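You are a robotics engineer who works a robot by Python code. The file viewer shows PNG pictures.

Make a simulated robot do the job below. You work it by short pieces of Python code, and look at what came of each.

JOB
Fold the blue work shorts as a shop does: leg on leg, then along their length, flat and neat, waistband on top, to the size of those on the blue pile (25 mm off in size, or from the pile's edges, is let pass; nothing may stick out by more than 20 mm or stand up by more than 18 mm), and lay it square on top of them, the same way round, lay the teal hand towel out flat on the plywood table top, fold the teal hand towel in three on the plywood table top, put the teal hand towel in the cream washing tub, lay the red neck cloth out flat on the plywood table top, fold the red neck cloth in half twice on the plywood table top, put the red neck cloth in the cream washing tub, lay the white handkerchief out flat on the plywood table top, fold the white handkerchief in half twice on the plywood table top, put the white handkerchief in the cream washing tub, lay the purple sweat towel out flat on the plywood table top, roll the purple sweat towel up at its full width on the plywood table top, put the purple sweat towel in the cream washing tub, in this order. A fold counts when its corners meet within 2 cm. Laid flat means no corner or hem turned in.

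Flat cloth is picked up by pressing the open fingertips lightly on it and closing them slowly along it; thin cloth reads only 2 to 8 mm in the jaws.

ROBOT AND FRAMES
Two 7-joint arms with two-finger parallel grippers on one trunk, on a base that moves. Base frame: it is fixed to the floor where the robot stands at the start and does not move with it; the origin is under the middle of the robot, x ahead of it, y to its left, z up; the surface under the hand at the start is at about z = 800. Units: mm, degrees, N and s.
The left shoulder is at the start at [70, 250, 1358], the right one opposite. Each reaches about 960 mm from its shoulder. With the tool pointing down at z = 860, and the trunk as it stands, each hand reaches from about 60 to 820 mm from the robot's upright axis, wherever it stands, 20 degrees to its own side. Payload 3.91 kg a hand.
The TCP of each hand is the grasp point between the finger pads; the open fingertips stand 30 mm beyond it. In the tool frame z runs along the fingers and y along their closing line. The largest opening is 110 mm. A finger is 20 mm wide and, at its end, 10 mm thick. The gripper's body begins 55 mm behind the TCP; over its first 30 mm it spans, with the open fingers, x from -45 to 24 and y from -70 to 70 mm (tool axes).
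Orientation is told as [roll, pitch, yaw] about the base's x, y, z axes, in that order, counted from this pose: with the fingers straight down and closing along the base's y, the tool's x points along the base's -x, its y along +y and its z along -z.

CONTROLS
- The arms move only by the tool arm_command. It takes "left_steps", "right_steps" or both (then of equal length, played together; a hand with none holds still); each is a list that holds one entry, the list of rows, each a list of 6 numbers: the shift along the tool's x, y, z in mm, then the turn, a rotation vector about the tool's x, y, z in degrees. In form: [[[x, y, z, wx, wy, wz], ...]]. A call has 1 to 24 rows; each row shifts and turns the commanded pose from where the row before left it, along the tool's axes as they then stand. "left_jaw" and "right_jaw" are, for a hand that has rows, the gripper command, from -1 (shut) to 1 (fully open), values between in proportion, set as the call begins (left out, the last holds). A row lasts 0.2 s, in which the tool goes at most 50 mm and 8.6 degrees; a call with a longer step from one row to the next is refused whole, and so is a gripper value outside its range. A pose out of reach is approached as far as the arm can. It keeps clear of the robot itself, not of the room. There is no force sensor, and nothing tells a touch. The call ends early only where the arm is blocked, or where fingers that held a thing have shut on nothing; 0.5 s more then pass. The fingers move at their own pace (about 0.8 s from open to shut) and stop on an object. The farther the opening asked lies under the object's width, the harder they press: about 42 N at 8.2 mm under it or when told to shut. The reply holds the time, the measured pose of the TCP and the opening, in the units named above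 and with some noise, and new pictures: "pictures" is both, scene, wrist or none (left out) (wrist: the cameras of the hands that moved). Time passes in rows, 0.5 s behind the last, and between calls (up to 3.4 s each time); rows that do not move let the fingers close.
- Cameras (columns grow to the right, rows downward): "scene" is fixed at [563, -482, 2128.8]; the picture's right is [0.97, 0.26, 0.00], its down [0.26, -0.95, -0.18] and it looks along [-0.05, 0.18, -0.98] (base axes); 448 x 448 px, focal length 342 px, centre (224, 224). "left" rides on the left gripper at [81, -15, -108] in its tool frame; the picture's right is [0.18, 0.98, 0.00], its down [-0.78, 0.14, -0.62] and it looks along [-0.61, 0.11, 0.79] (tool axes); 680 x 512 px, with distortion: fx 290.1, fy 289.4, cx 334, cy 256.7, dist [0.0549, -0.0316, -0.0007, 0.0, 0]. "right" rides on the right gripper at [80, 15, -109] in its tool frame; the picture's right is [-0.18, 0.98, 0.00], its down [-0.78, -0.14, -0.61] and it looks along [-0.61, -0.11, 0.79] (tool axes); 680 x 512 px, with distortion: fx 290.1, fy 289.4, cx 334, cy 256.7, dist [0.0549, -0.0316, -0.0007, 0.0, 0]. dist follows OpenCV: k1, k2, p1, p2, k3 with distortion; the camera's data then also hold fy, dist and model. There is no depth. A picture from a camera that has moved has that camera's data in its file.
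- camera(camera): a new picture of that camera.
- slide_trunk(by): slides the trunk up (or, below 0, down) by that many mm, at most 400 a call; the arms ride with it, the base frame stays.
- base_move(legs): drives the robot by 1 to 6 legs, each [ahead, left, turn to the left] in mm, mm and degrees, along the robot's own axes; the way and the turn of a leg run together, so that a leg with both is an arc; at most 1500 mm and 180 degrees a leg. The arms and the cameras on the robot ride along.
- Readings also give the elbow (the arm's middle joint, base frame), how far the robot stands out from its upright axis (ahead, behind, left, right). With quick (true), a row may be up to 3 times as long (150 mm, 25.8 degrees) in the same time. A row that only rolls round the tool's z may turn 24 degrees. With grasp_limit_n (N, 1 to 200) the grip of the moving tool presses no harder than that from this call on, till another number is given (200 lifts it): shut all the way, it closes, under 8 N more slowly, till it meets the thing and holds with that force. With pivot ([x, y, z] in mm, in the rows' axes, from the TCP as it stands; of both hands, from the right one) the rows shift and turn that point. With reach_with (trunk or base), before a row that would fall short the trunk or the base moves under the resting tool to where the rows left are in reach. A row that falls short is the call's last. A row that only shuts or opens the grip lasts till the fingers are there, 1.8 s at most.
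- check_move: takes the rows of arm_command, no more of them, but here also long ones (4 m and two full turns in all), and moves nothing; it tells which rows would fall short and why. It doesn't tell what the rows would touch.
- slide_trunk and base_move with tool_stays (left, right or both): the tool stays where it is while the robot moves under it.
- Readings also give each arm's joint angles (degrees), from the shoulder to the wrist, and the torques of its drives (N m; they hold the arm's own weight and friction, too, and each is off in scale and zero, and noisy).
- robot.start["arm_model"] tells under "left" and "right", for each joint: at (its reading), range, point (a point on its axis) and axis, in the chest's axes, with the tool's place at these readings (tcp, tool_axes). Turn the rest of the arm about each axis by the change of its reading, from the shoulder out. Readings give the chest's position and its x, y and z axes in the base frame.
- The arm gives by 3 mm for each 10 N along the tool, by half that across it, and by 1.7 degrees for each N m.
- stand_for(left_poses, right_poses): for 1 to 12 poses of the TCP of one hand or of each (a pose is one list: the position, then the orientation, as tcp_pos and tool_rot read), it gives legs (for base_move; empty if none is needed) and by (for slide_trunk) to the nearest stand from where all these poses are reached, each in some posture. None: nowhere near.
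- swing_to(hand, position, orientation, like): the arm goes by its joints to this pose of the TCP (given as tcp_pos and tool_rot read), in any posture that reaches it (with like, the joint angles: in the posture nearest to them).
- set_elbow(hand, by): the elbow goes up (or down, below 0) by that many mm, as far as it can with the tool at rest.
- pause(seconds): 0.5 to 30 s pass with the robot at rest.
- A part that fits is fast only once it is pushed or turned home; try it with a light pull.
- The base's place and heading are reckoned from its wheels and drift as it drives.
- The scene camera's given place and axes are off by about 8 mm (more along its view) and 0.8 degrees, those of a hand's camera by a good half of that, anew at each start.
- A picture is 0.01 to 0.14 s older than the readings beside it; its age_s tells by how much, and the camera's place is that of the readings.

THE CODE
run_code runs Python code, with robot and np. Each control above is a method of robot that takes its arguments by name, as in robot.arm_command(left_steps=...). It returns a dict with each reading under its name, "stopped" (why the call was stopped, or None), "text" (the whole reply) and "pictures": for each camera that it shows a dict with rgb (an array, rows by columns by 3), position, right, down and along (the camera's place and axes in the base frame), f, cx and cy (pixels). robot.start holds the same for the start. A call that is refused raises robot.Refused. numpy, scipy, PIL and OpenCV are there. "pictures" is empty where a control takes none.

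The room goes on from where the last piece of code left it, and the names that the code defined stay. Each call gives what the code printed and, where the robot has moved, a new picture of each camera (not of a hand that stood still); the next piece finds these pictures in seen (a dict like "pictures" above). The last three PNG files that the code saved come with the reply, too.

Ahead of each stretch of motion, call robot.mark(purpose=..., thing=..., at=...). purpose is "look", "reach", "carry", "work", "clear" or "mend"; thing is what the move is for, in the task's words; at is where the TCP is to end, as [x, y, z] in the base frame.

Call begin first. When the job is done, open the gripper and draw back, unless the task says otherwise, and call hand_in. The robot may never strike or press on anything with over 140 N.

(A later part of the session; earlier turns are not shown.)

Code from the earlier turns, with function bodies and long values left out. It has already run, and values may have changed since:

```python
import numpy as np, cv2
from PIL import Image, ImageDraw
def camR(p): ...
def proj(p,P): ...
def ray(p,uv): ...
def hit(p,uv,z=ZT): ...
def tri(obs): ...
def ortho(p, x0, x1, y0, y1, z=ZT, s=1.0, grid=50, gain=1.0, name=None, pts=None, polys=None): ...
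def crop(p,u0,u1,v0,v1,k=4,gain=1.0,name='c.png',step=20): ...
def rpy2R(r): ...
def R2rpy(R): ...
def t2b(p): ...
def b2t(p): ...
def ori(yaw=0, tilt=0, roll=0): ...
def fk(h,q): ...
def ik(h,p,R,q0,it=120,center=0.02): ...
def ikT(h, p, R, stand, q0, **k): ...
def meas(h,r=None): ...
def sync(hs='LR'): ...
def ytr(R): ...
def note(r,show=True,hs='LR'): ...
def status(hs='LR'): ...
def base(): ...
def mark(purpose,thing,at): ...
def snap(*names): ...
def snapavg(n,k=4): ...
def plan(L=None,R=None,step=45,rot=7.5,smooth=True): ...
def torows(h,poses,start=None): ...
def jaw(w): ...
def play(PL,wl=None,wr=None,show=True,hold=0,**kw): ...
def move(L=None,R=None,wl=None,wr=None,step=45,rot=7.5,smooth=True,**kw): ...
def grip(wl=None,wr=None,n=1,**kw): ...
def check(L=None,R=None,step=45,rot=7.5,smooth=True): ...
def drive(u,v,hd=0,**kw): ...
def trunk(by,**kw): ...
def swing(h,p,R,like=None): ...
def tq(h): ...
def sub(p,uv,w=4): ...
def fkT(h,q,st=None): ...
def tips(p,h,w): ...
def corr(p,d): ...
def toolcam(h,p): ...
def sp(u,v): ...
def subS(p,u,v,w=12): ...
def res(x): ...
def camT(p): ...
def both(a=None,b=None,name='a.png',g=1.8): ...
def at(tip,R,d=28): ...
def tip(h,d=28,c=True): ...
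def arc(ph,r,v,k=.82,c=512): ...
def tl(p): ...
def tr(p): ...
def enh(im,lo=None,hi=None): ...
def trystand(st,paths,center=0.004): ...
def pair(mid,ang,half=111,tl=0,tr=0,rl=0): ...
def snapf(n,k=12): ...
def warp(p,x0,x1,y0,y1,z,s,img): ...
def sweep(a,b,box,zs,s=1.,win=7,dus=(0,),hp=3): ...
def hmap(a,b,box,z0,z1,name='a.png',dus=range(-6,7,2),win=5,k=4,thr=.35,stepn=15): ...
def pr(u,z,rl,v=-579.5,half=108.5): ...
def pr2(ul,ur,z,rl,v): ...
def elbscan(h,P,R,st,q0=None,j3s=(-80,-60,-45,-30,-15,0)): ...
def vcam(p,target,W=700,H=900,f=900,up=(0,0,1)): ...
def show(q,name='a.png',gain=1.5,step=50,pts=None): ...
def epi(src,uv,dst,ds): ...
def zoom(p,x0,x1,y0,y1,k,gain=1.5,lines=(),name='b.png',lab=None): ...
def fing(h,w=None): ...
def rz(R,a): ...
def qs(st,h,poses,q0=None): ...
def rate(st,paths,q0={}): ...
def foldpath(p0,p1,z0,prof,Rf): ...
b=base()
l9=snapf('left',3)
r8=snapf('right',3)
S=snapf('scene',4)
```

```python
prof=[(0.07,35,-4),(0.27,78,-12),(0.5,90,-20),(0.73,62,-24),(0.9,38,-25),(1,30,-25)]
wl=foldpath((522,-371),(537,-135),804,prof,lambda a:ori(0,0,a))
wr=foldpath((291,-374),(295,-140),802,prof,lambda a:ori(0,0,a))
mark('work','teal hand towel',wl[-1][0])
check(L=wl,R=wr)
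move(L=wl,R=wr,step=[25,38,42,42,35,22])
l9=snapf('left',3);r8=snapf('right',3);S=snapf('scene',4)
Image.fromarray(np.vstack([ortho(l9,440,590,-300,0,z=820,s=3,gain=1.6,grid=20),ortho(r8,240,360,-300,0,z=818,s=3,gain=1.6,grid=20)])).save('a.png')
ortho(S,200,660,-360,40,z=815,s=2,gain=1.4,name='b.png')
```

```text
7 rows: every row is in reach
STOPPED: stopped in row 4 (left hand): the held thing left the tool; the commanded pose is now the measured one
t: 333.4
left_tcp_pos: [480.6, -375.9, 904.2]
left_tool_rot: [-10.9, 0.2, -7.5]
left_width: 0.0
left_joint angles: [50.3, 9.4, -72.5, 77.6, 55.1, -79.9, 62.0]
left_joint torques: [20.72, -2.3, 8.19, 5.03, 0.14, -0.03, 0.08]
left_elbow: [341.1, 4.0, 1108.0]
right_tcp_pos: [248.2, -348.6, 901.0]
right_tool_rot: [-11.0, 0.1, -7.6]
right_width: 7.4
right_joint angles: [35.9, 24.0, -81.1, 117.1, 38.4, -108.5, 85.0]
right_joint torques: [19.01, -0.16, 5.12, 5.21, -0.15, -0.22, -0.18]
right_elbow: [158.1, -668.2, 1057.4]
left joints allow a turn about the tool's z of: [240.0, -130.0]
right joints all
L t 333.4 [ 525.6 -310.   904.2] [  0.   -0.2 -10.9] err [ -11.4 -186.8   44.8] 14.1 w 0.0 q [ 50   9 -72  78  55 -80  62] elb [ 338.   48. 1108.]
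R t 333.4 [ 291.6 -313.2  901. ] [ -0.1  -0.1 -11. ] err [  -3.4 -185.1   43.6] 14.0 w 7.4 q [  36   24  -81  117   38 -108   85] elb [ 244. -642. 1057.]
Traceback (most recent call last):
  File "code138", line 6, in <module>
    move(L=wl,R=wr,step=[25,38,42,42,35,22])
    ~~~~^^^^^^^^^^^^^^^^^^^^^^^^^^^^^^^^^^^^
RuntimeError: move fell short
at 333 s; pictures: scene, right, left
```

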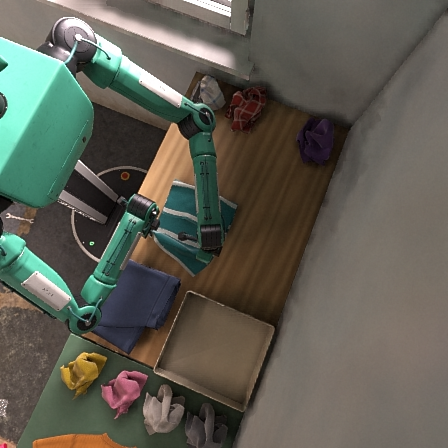

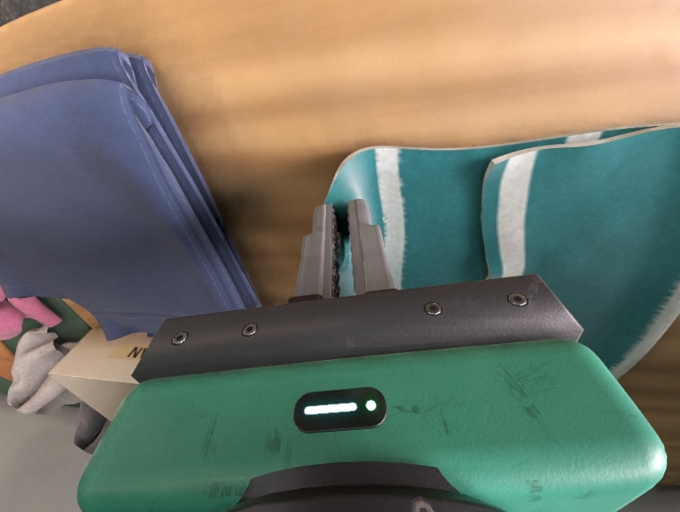

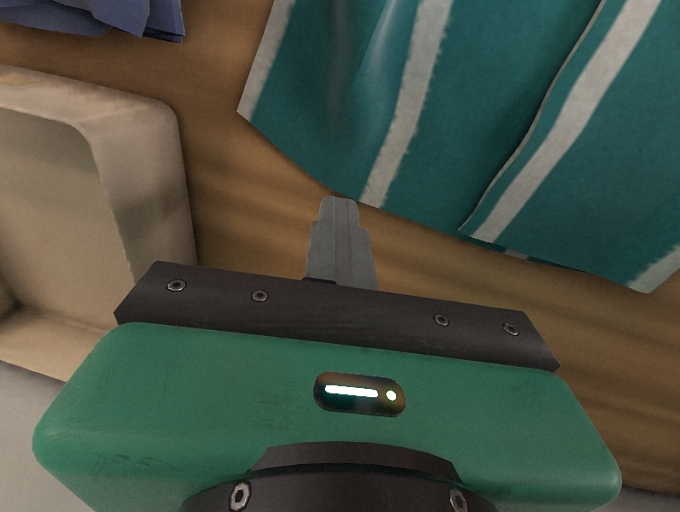

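```python
mark('mend','teal hand towel',(520,-378,860))
move(L=[at((522,-350,862),ori(0,0,-5)),at((520,-376,845),ori())],R=[at((291,-350,842),ori(0,0,-5)),at((289,-375,815),ori())],wl=54,step=35)
l9=snapf('left',3);r8=snapf('right',3);S=snapf('scene',4)
Image.fromarray(np.vstack([ortho(l9,440,590,-440,-40,z=808,s=3,gain=1.6,grid=20),ortho(r8,240,360,-440,-40,z=808,s=3,gain=1.6,grid=20)])).save('a.png')
ortho(S,200,660,-460,40,z=808,s=2,gain=1.4,name='b.png')
```

```text
L t 335.3 [ 519.5 -376.2  873.4] [-0.  -0.   0.1] err [-0.5 -0.2  0.4] 0.1 w 53.8 q [ 52  -5 -78  61  50 -84  64] elb [ 344.  -51. 1118.]
R t 335.3 [ 288.4 -375.8  843.2] [ 0.  -0.1 -0.1] err [-0.6 -0.8  0.2] 0.1 w 7.4 q [ 30  38 -79 118  36 -86  76] elb [ 187. -729. 1076.]
at 335 s; pictures: scene, right, left, a.png, b.png
```

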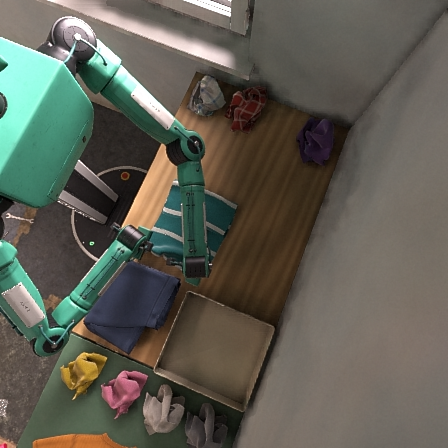

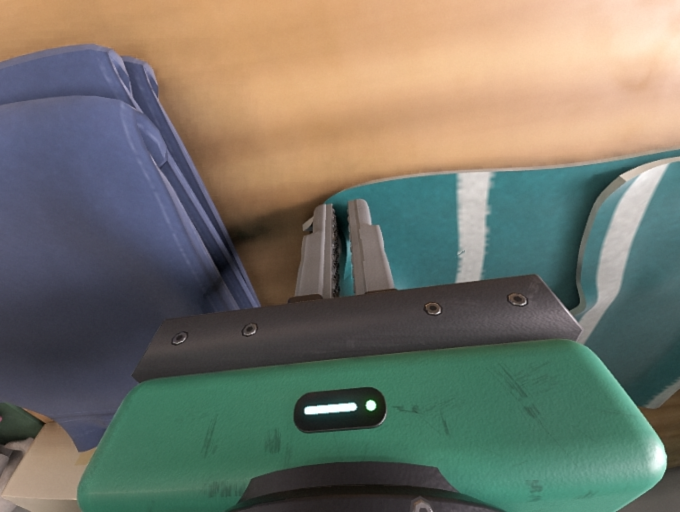

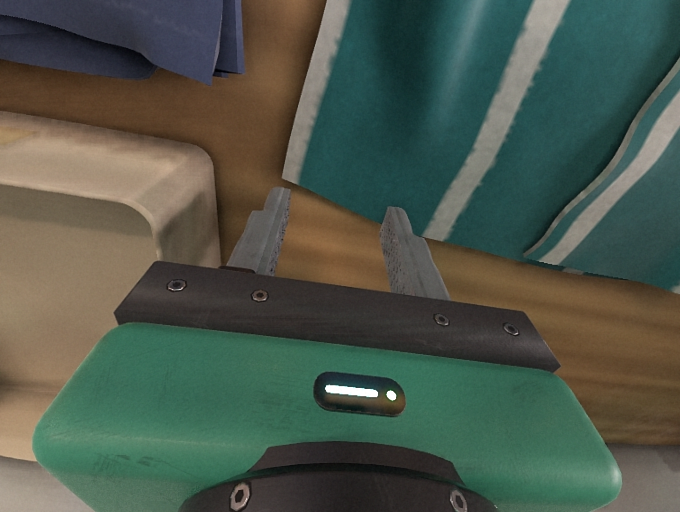

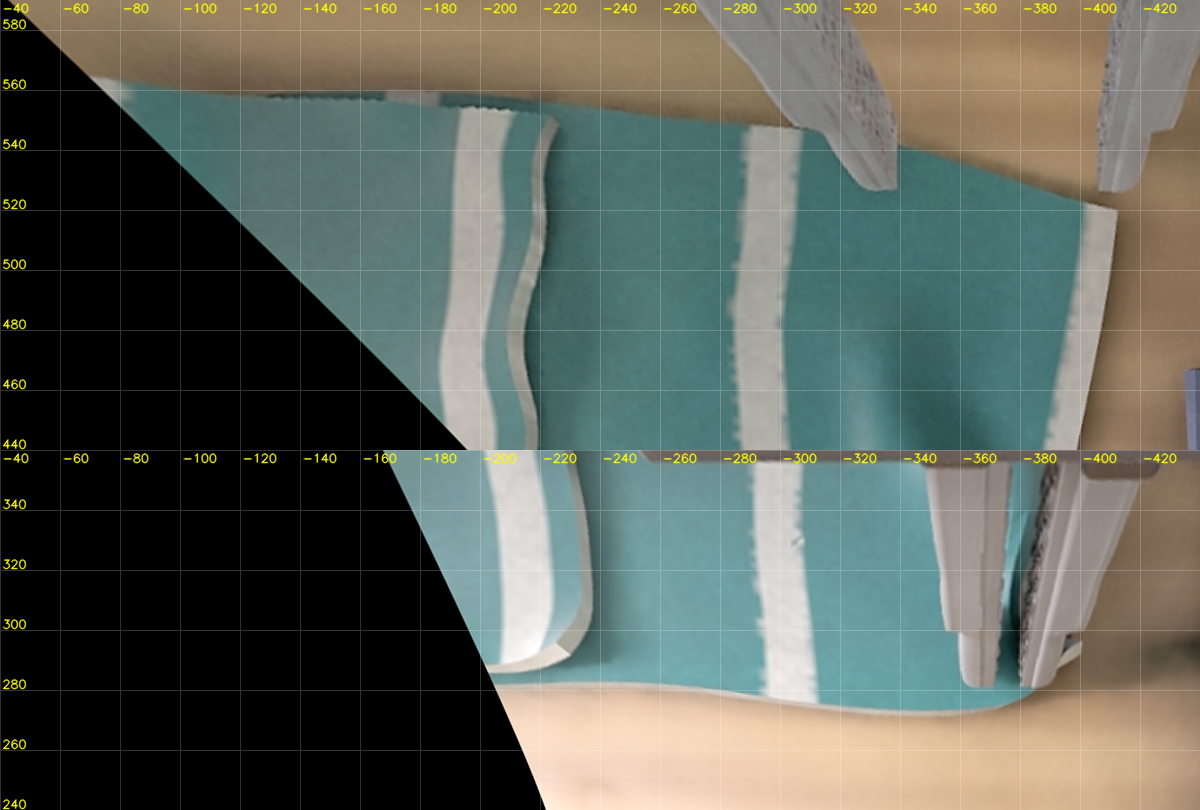

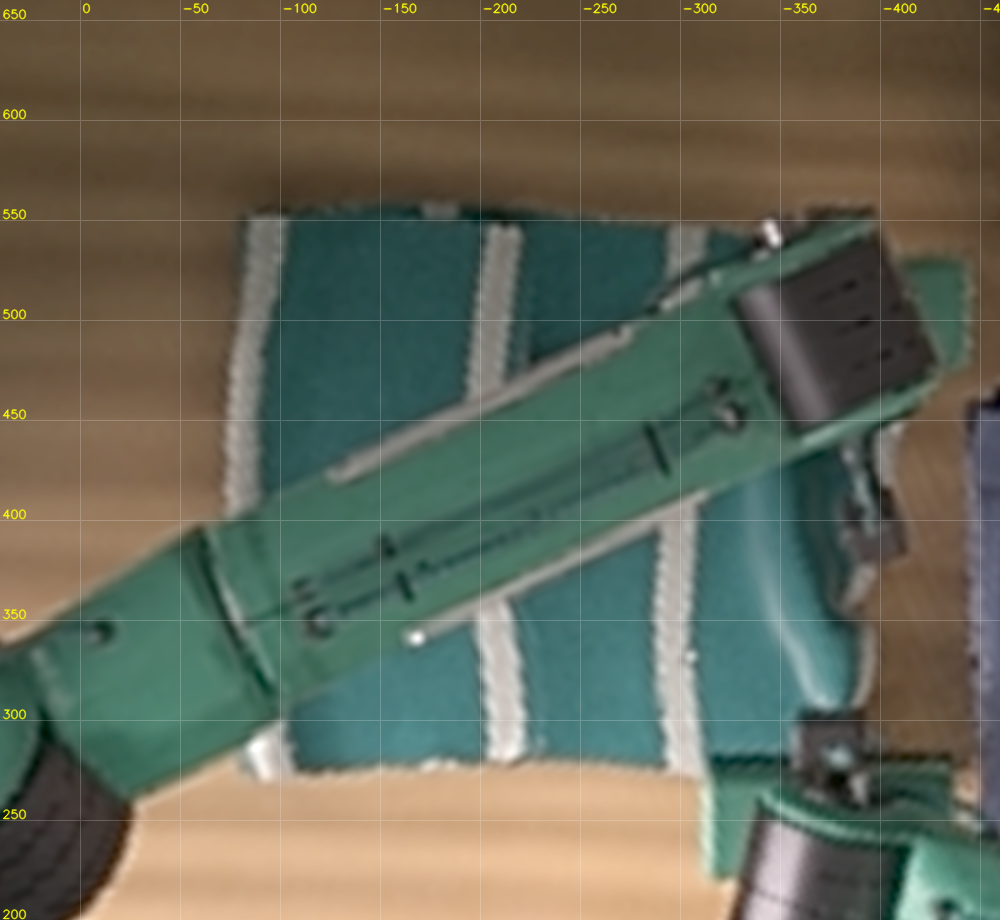

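```python
Rd=ori(-12,0,0)
move(L=[at((514,-375,822),Rd),at((514,-375,804),Rd)],step=[35,14])
play({'L':[at((514+d*.2,-375+d,804),Rd) for d in (0,5,11,14)]},wl=0,hold=1,grasp_limit_n=40)
lq=snapf('left',2)
move(L=[at((527,-359,818),ori(-6,0,-2))],step=20)
l9=snapf('left',3);r8=snapf('right',3);S=snapf('scene',4)
Image.fromarray(np.hstack([crop(p,220,460,60,310,k=3,gain=1.8,name=None) for p in (lq,l9)])).save('c.png')
Image.fromarray(np.vstack([ortho(l9,440,590,-440,-40,z=808,s=3,gain=1.6,grid=20),ortho(r8,240,360,-440,-40,z=808,s=3,gain=1.6,grid=20)])).save('a.png')
ortho(S,200,660,-460,40,z=808,s=2,gain=1.4,name='b.png')
```

```text
L t 336.2 [ 513.  -376.2  835.5] [-12.1  -0.    0. ] err [-1.  -1.2  3.5] 0.1 w 53.8 q [ 51  -6 -80  57  50 -79  51] elb [ 335.  -59. 1109.]
L t 339.0 [ 516.  -364.3  835.5] [-12.3   0.3   0. ] err [-0.8 -3.3  3.5] 0.4 w 4.2 q [ 51  -4 -81  59  51 -79  52] elb [ 339.  -45. 1110.]
L t 340.1 [ 526.1 -358.6  847.2] [-6.4  0.1 -2. ] err [-1.  -0.6  1.2] 0.4 w 4.2 q [ 51  -3 -79  60  51 -79  56] elb [ 341.  -37. 1111.]
at 340 s; pictures: scene, left, c.png, a.png, b.png
```

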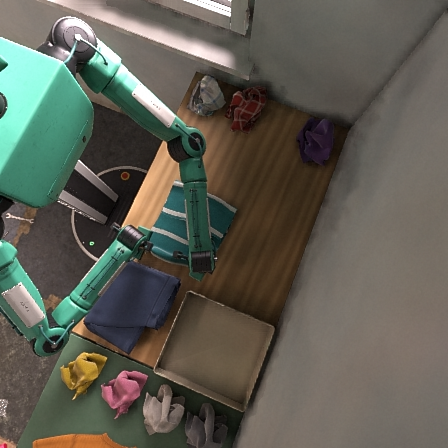

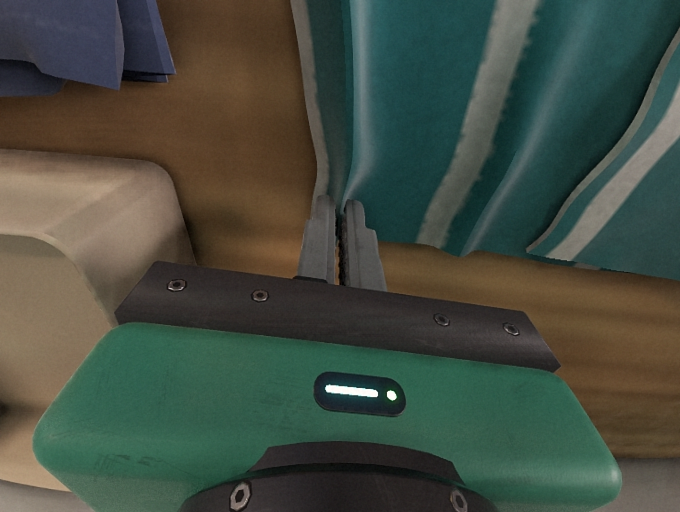

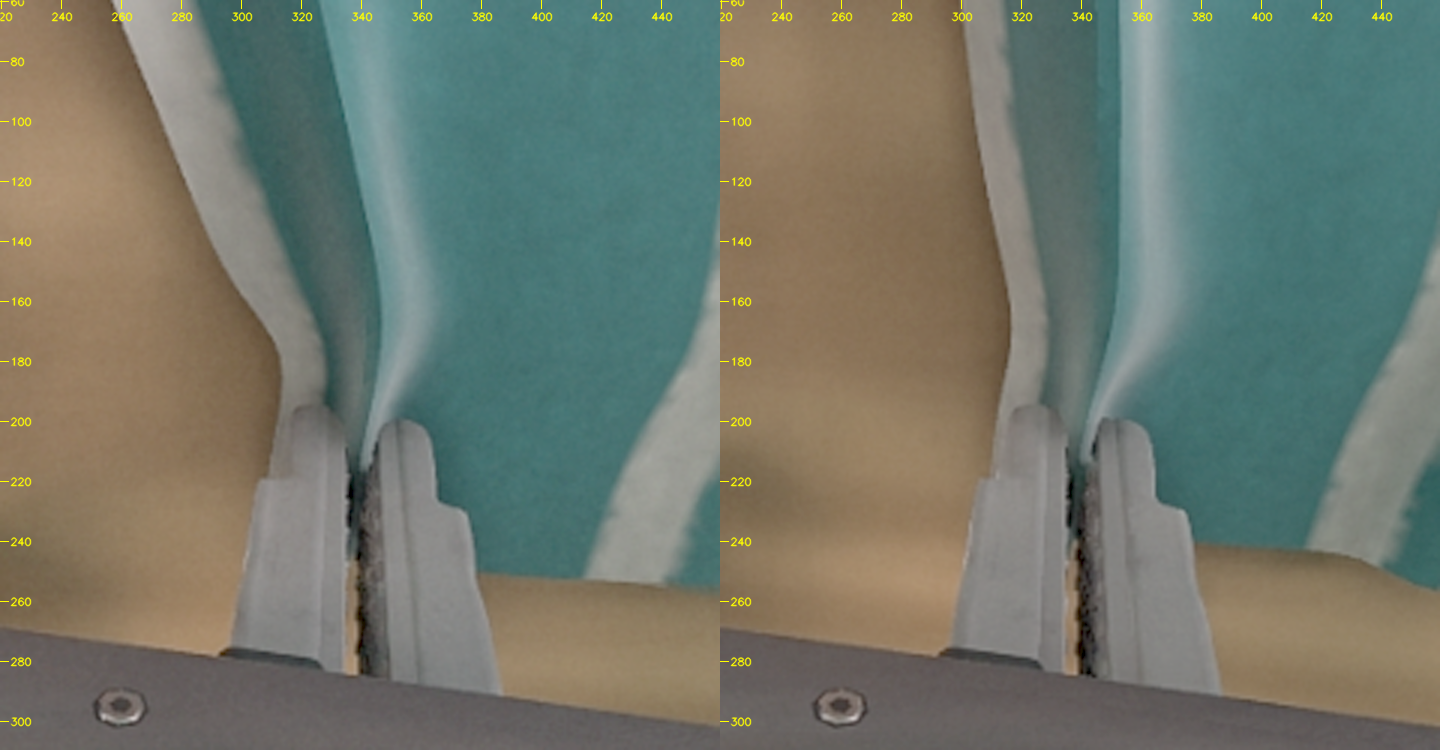

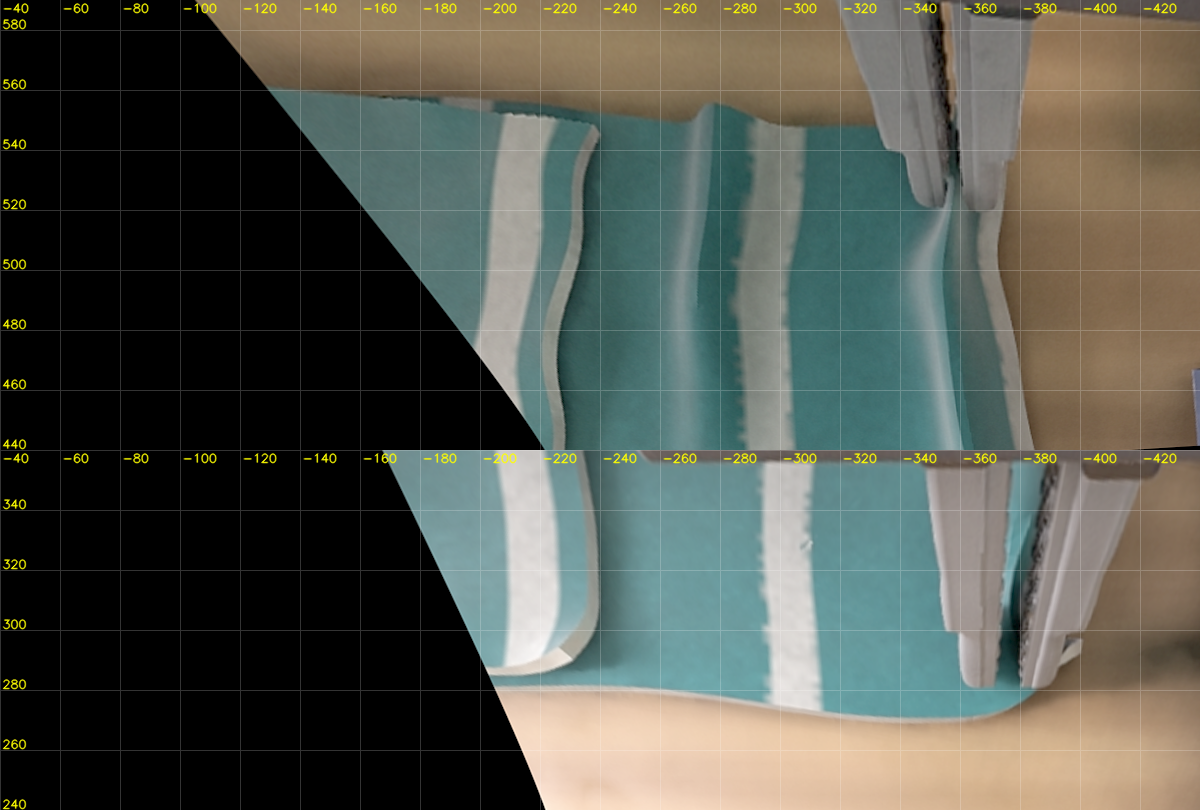

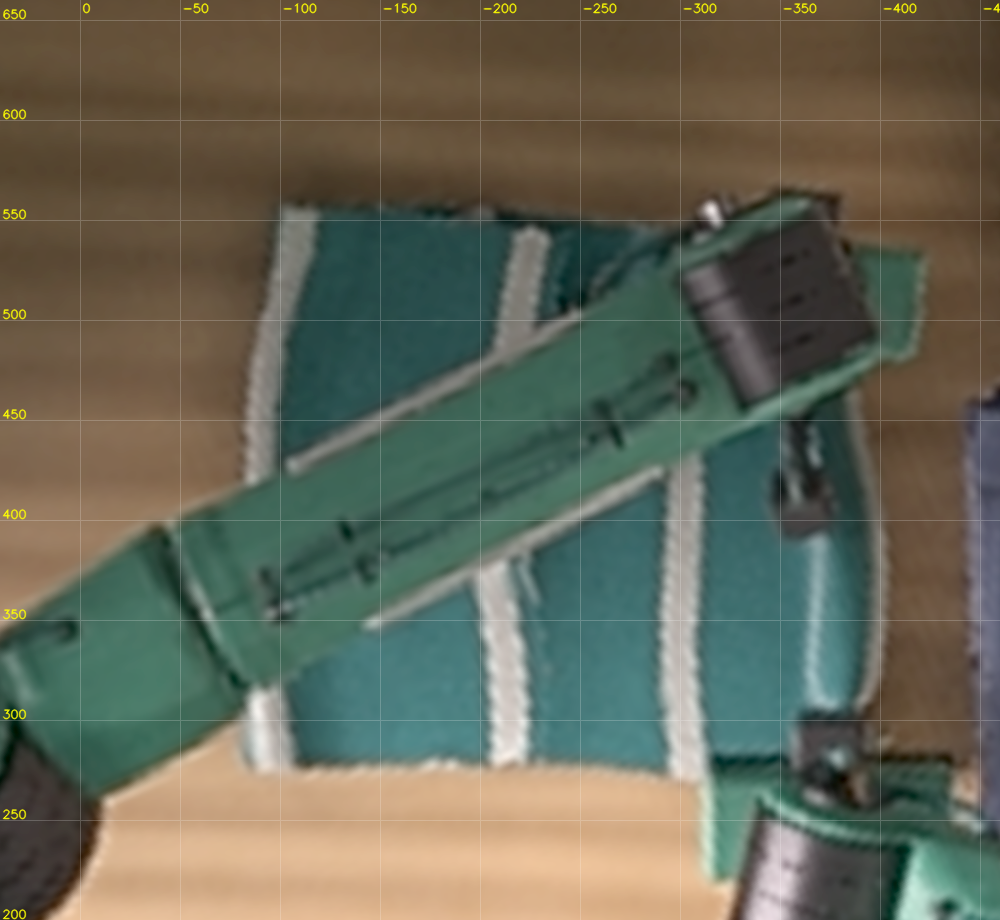

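```python
pL=[(528,-355,842,-4),(531,-312,886,-12),(533,-262,899,-20),(535,-215,866,-24),(537,-180,843,-25),(537,-167,835,-25)]
pR=[(290,-358,840,-4),(291,-308,882,-12),(293,-252,895,-20),(294,-198,864,-24),(295,-157,841,-25),(295,-140,833,-25)]
mark('work','teal hand towel',(537,-155,860))
move(L=[at(p[:3],ori(0,0,p[3])) for p in pL],R=[at(p[:3],ori(0,0,p[3])) for p in pR],step=[25,36,40,40,32,20])
l9=snapf('left',3);r8=snapf('right',3);S=snapf('scene',4)
Image.fromarray(np.vstack([ortho(l9,440,590,-300,0,z=820,s=3,gain=1.6,grid=20),ortho(r8,240,360,-300,0,z=818,s=3,gain=1.6,grid=20)])).save('a.png')
ortho(S,200,660,-360,40,z=815,s=2,gain=1.4,name='b.png')
```

```text
L t 342.4 [ 535.8 -154.2  860.9] [ -0.2  -0.  -25.2] err [-1.2  1.   0.5] 0.3 w 4.2 q [ 41  29 -63  83  67 -66  41] elb [ 269.  180. 1090.]
R t 342.4 [ 294.3 -126.7  857.9] [  0.1   0.1 -25.2] err [-0.7  1.5 -0.5] 0.2 w 7.4 q [  55  -11 -108   80   62 -101  101] elb [ 341. -400. 1131.]
at 343 s; pictures: scene, right, left, a.png, b.png
```

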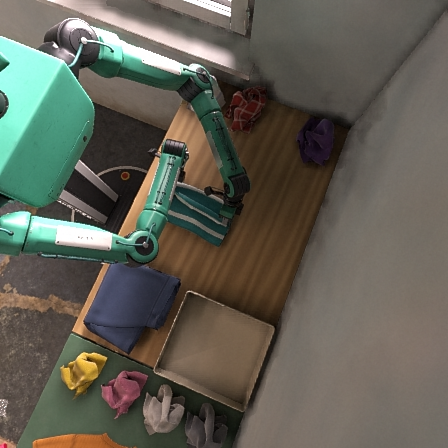

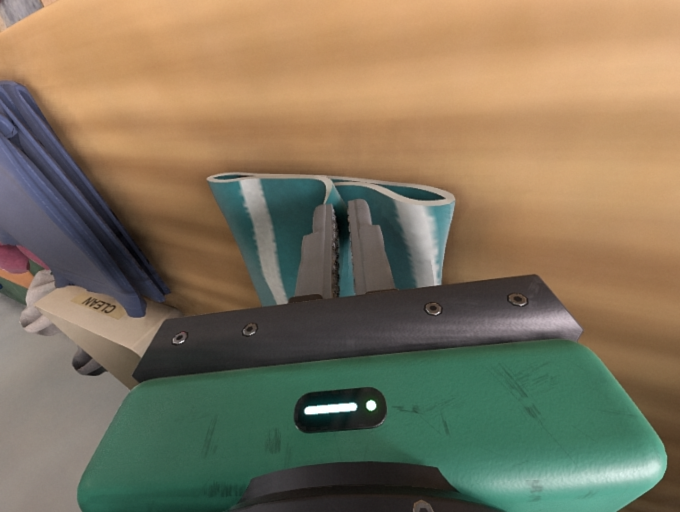

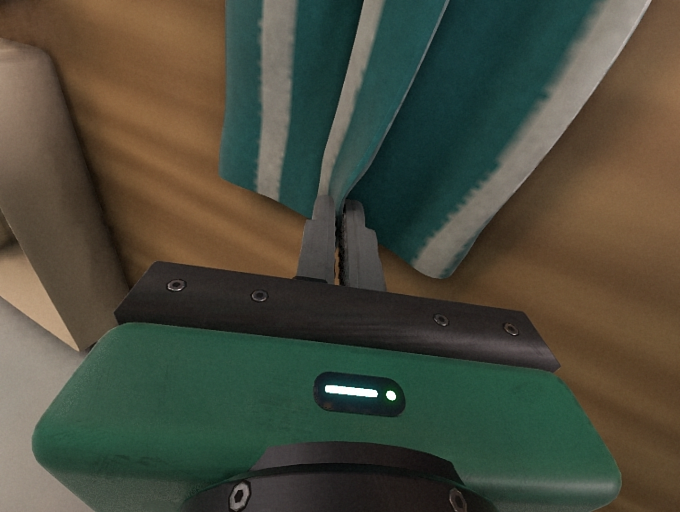

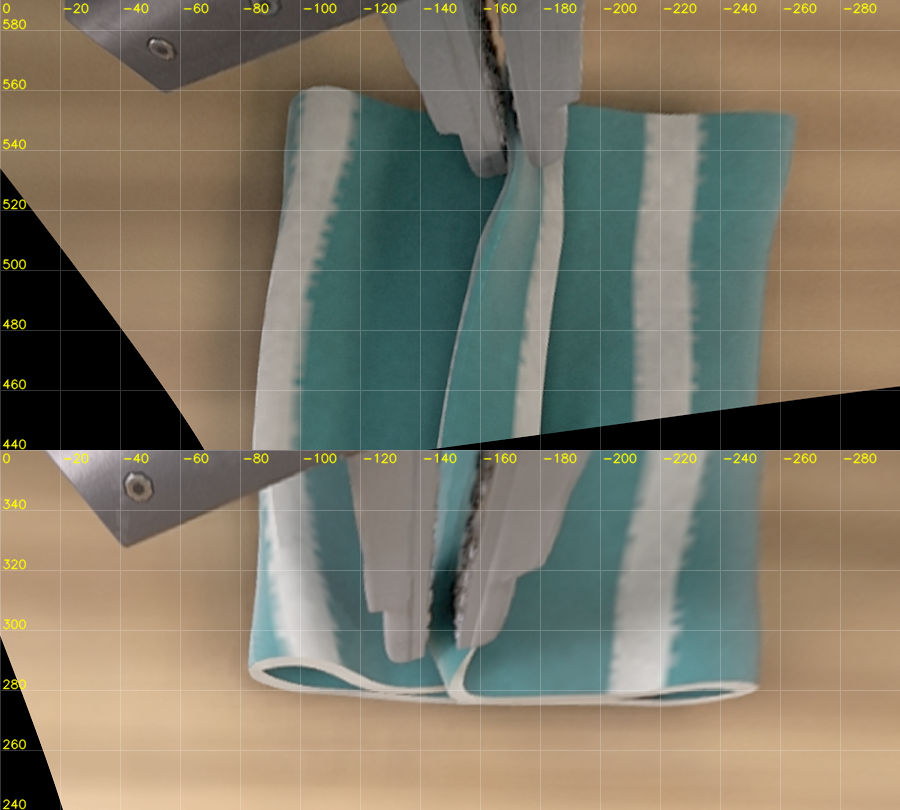

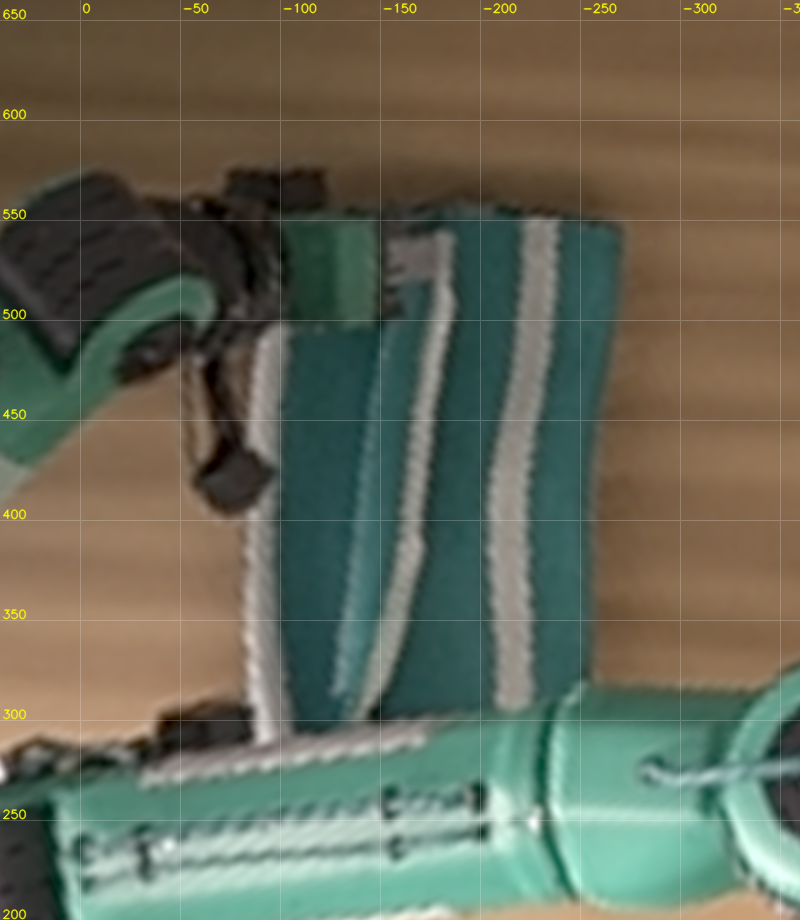

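```python
move(L=[at((538,-157,833),ori(0,0,-25))],R=[at((295,-127,831),ori(0,0,-25))],step=12)
mark('clear','teal hand towel',(538,-85,890))
play({'L':[at((538,v,z),ori(0,0,a)) for v,z,a in [(-156,834,-22),(-152,833,-17),(-142,831,-12),(-126,830,-8),(-106,830,-5),(-88,834,-3)]],
      'R':[at((295,v,z),ori(0,0,a)) for v,z,a in [(-126,832,-22),(-123,831,-17),(-116,830,-12),(-104,829,-8),(-89,830,-5),(-74,834,-3)]]},wl=30,wr=30)
move(L=[at((536,-85,872),ori())],R=[at((296,-78,872),ori())],step=40)
l9=snapf('left',3);r8=snapf('right',3);S=snapf('scene',4)
Image.fromarray(np.vstack([ortho(l9,440,590,-300,0,z=820,s=3,gain=1.6,grid=20),ortho(r8,240,360,-300,0,z=818,s=3,gain=1.6,grid=20)])).save('a.png')
ortho(S,200,660,-360,40,z=815,s=2,gain=1.4,name='b.png')
```

```text
L t 343.3 [ 537.4 -143.7  858.7] [ -0.3  -0.1 -25.2] err [-0.6  1.5  0.3] 0.4 w 4.2 q [ 40  30 -63  83  68 -66  40] elb [ 266.  185. 1091.]
R t 343.3 [ 295.  -113.9  856. ] [  0.1   0.2 -25.2] err [-0.   1.3 -0.4] 0.3 w 7.4 q [  55  -13 -108   78   62 -101  100] elb [ 337. -388. 1130.]
L t 345.6 [537.3 -85.2 861.4] [ 0.1 -0.1 -3.2] err [-0.7  1.3 -0.6] 0.2 w 30.1 q [ 46  31 -70  85  56 -79  50] elb [ 288.  194. 1120.]
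R t 345.6 [295.2 -72.1 861.5] [-0.   0.  -3.2] err [ 0.2  0.5 -0.5] 0.2 w 30.4 q [  54   -8 -103   86   55  -84  100] elb [ 339. -424. 1122.]
L t 346.8 [535.9 -85.3 899.9] [ 0.1  0.  -0.1] err [-0.1 -0.3 -0.1] 0.1 w 30.1 q [ 49  32 -70  89  56 -85  53] elb [ 297.  197. 1133.]
R t 346.8 [296.2 -78.1 899.3] [-0.   0.  -0.2] err [ 0.2 -0.1 -0.7] 0.2 w 30.4 q [  56   -5 -100   92   55  -86  102] elb [ 350. -442. 1131.]
at 347 s; pictures: scene, right, left, a.png, b.png
```

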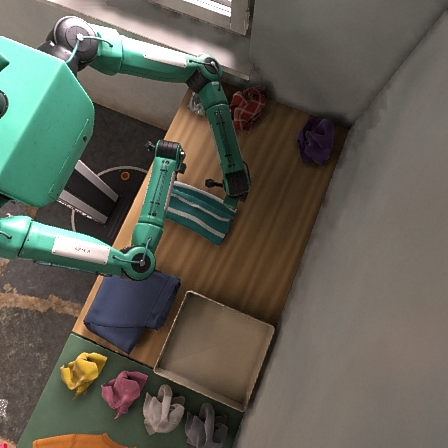

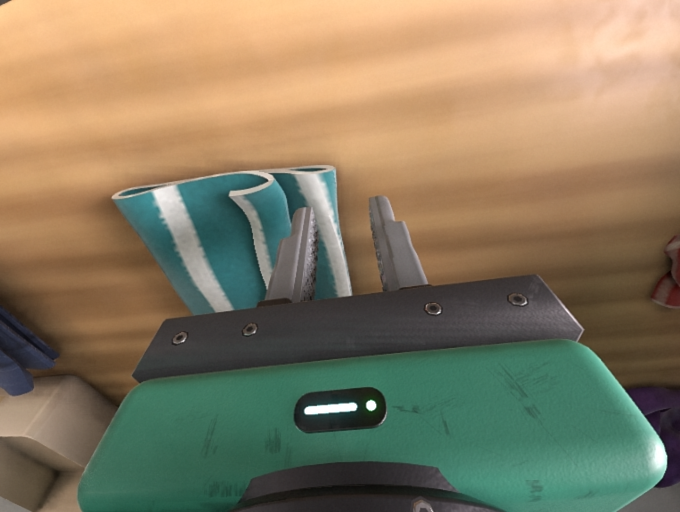

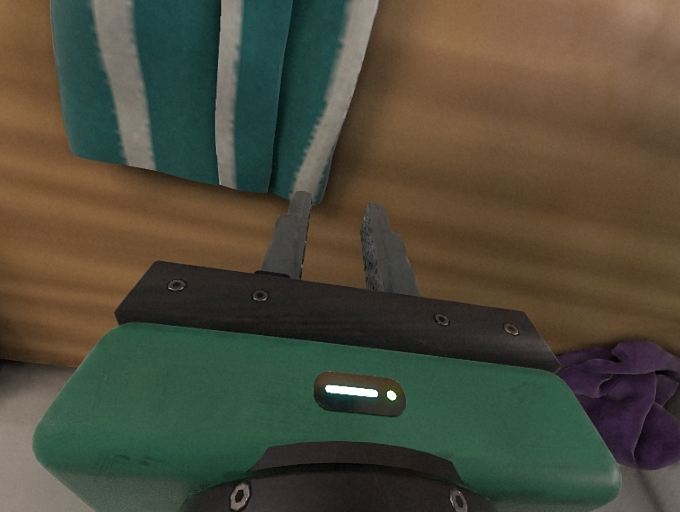

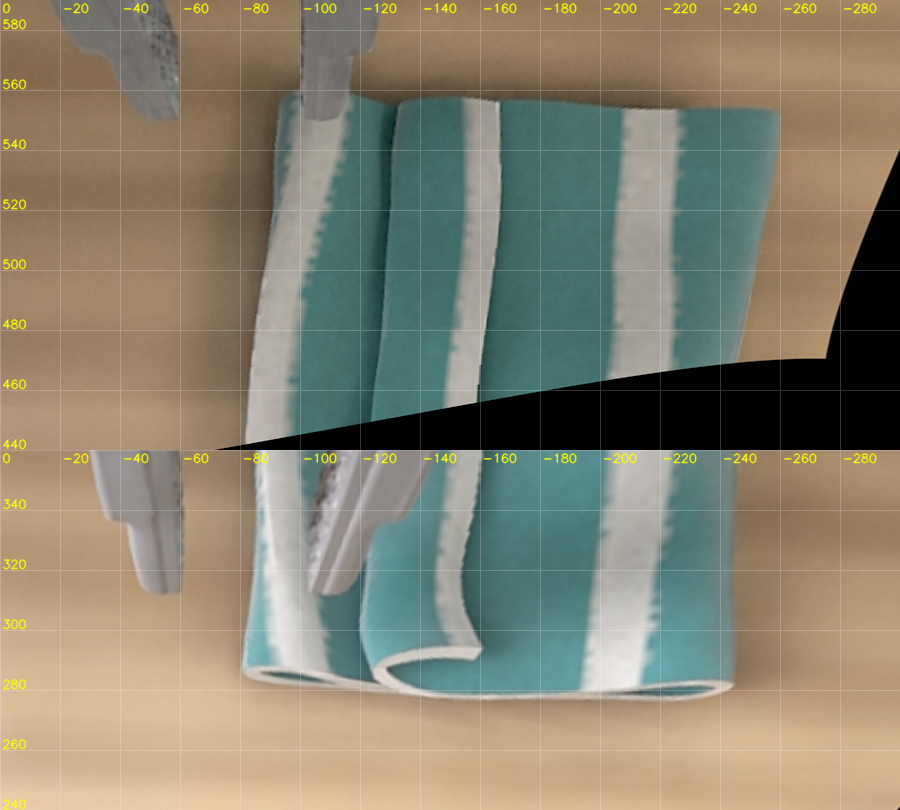

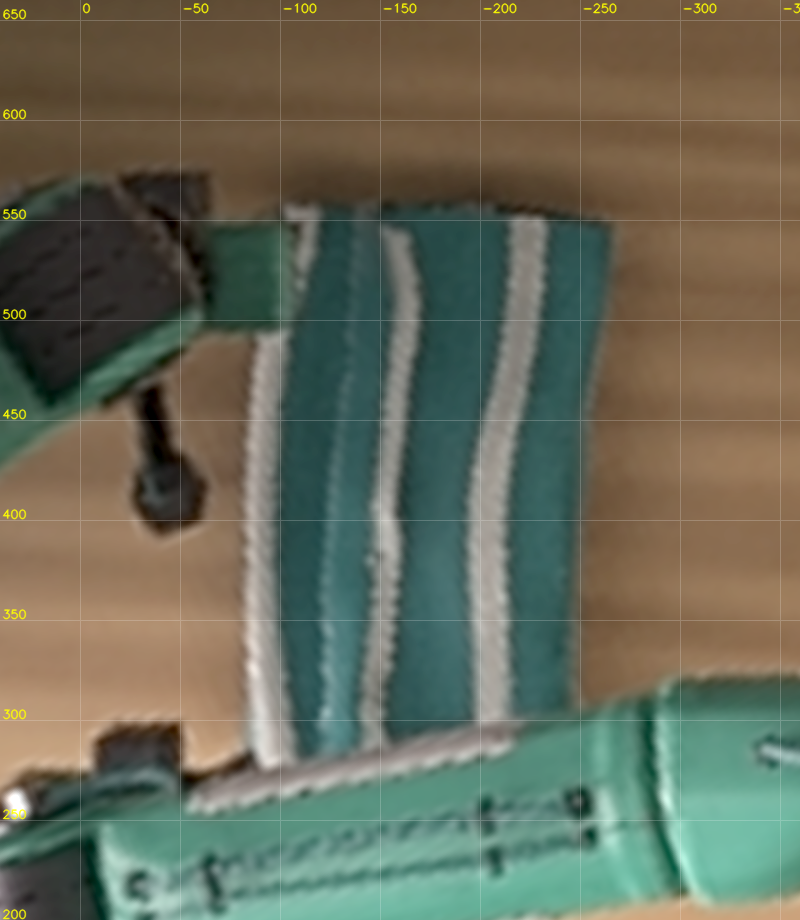

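```python
mark('mend','teal hand towel',(522,-95,858))
pL=[(528,-170,860),(522,-203,835),(522,-202,816.5),(522,-150,816),(523,-118,823),(524,-97,830)]
pR=[(306,-162,860),(312,-195,834),(312,-194,815.5),(312,-140,815),(311,-106,822),(310,-85,829)]
move(L=[at(p,ori()) for p in pL[:3]],R=[at(p,ori()) for p in pR[:3]],step=[45,40,18])
move(L=[at(p,ori()) for p in pL[3:]]+[at((530,-88,870),ori())],R=[at(p,ori()) for p in pR[3:]]+[at((300,-80,870),ori())],step=[18,18,20,40])
l9=snapf('left',3);r8=snapf('right',3);S=snapf('scene',4)
Image.fromarray(np.vstack([ortho(l9,440,590,-300,0,z=820,s=3,gain=1.6,grid=20),ortho(r8,240,360,-300,0,z=818,s=3,gain=1.6,grid=20)])).save('a.png')
ortho(S,200,660,-360,40,z=815,s=2,gain=1.4,name='b.png')
```

```text
L t 348.3 [ 521.8 -203.   846. ] [-0.   0.1 -0.1] err [-0.2 -1.   1.5] 0.1 w 30.1 q [ 48  17 -75  79  50 -82  59] elb [ 317.  102. 1100.]
R t 348.3 [ 312.2 -195.   843.5] [ 0.1 -0.  -0.2] err [ 0.2 -1.  -0. ] 0.2 w 30.4 q [  55   10 -105  100   51  -78   98] elb [ 344. -553. 1125.]
L t 350.4 [529.7 -88.5 898.7] [ 0.1  0.1 -0.1] err [-0.3 -0.5  0.7] 0.2 w 30.1 q [ 49  32 -72  90  56 -85  54] elb [ 298.  200. 1136.]
R t 350.4 [300.1 -79.7 897.5] [-0.   0.  -0.2] err [ 0.1  0.3 -0.5] 0.2 w 30.4 q [  56   -5 -100   92   55  -86  101] elb [ 350. -444. 1131.]
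at 351 s; pictures: scene, right, left, a.png, b.png
```

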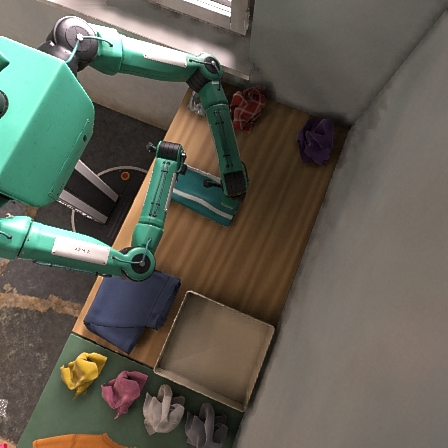

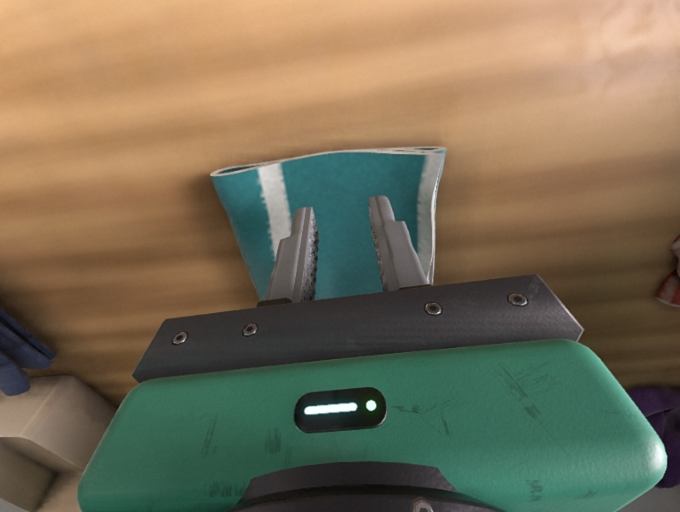

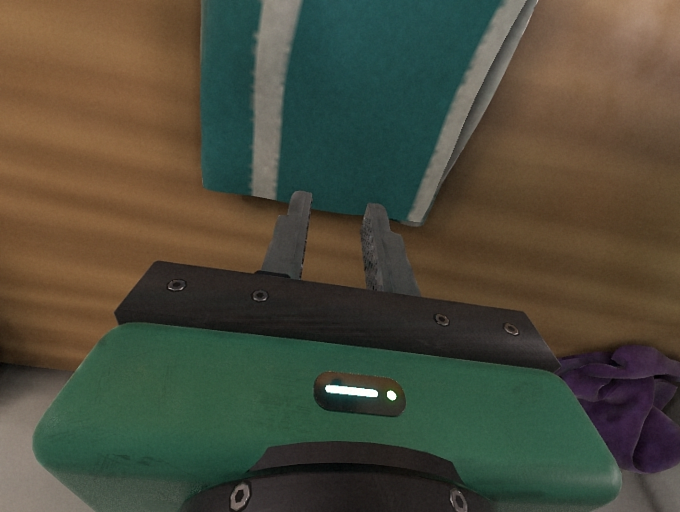

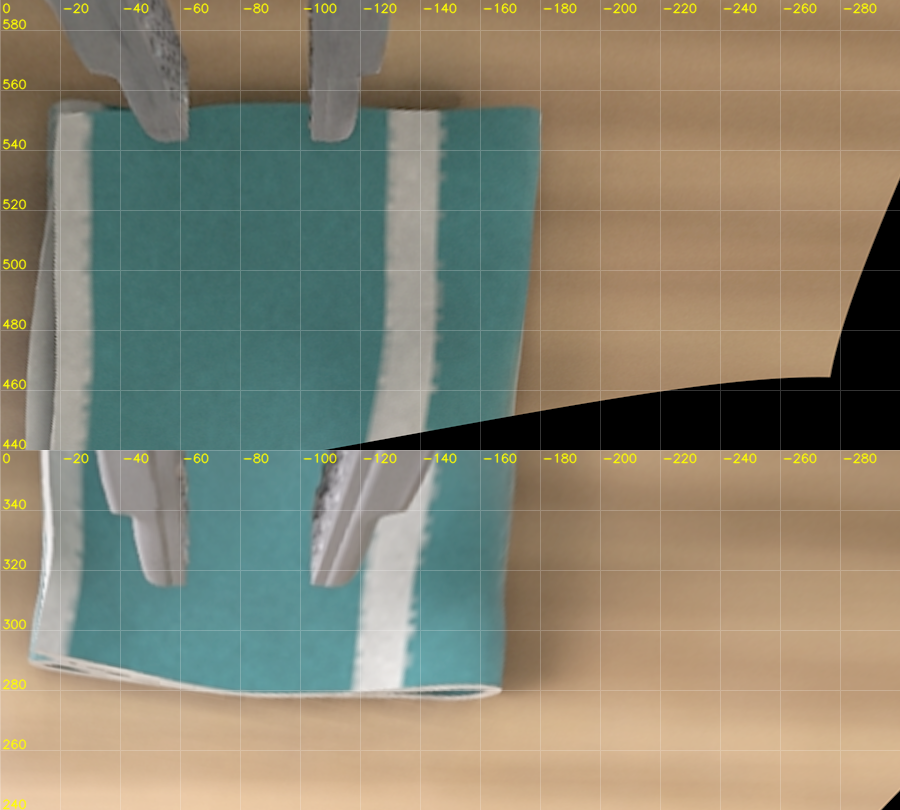

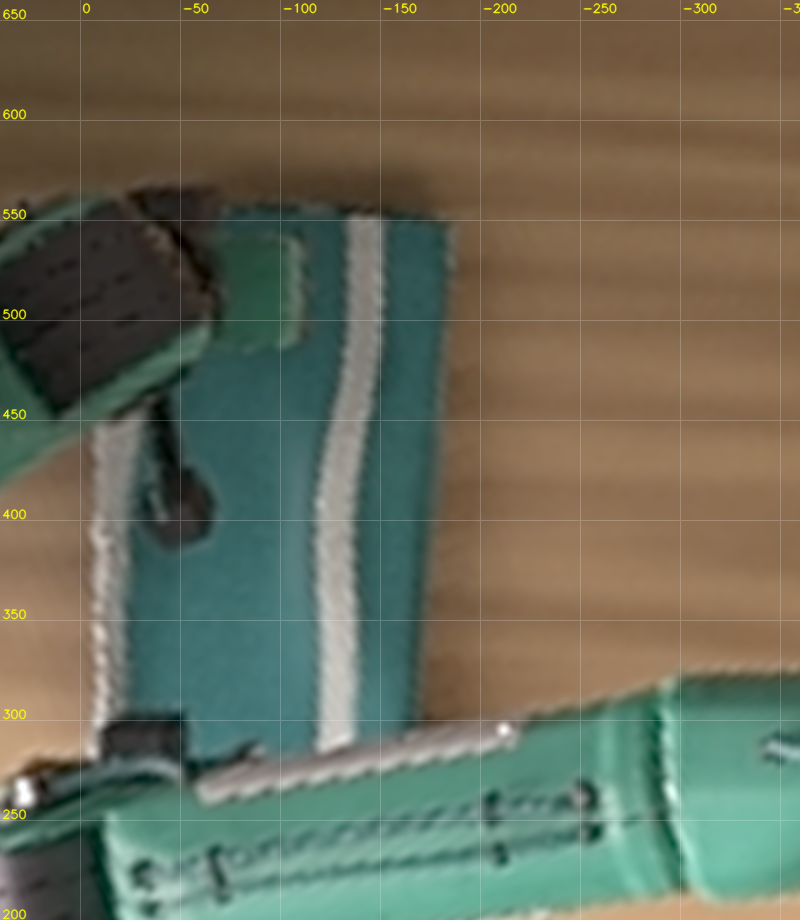

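```python
r8=snapf('right',10)
crop(r8,195,465,125,225,k=5,gain=1.6,name='a.png')
ortho(S,470,880,-800,-430,z=882,s=2.4,gain=1.5,name='b.png',grid=20)
ortho(S,470,880,-800,-430,z=806,s=2.4,gain=1.5,name='c.png',grid=20)
```

```text
at 351 s; pictures: a.png, b.png, c.png
```

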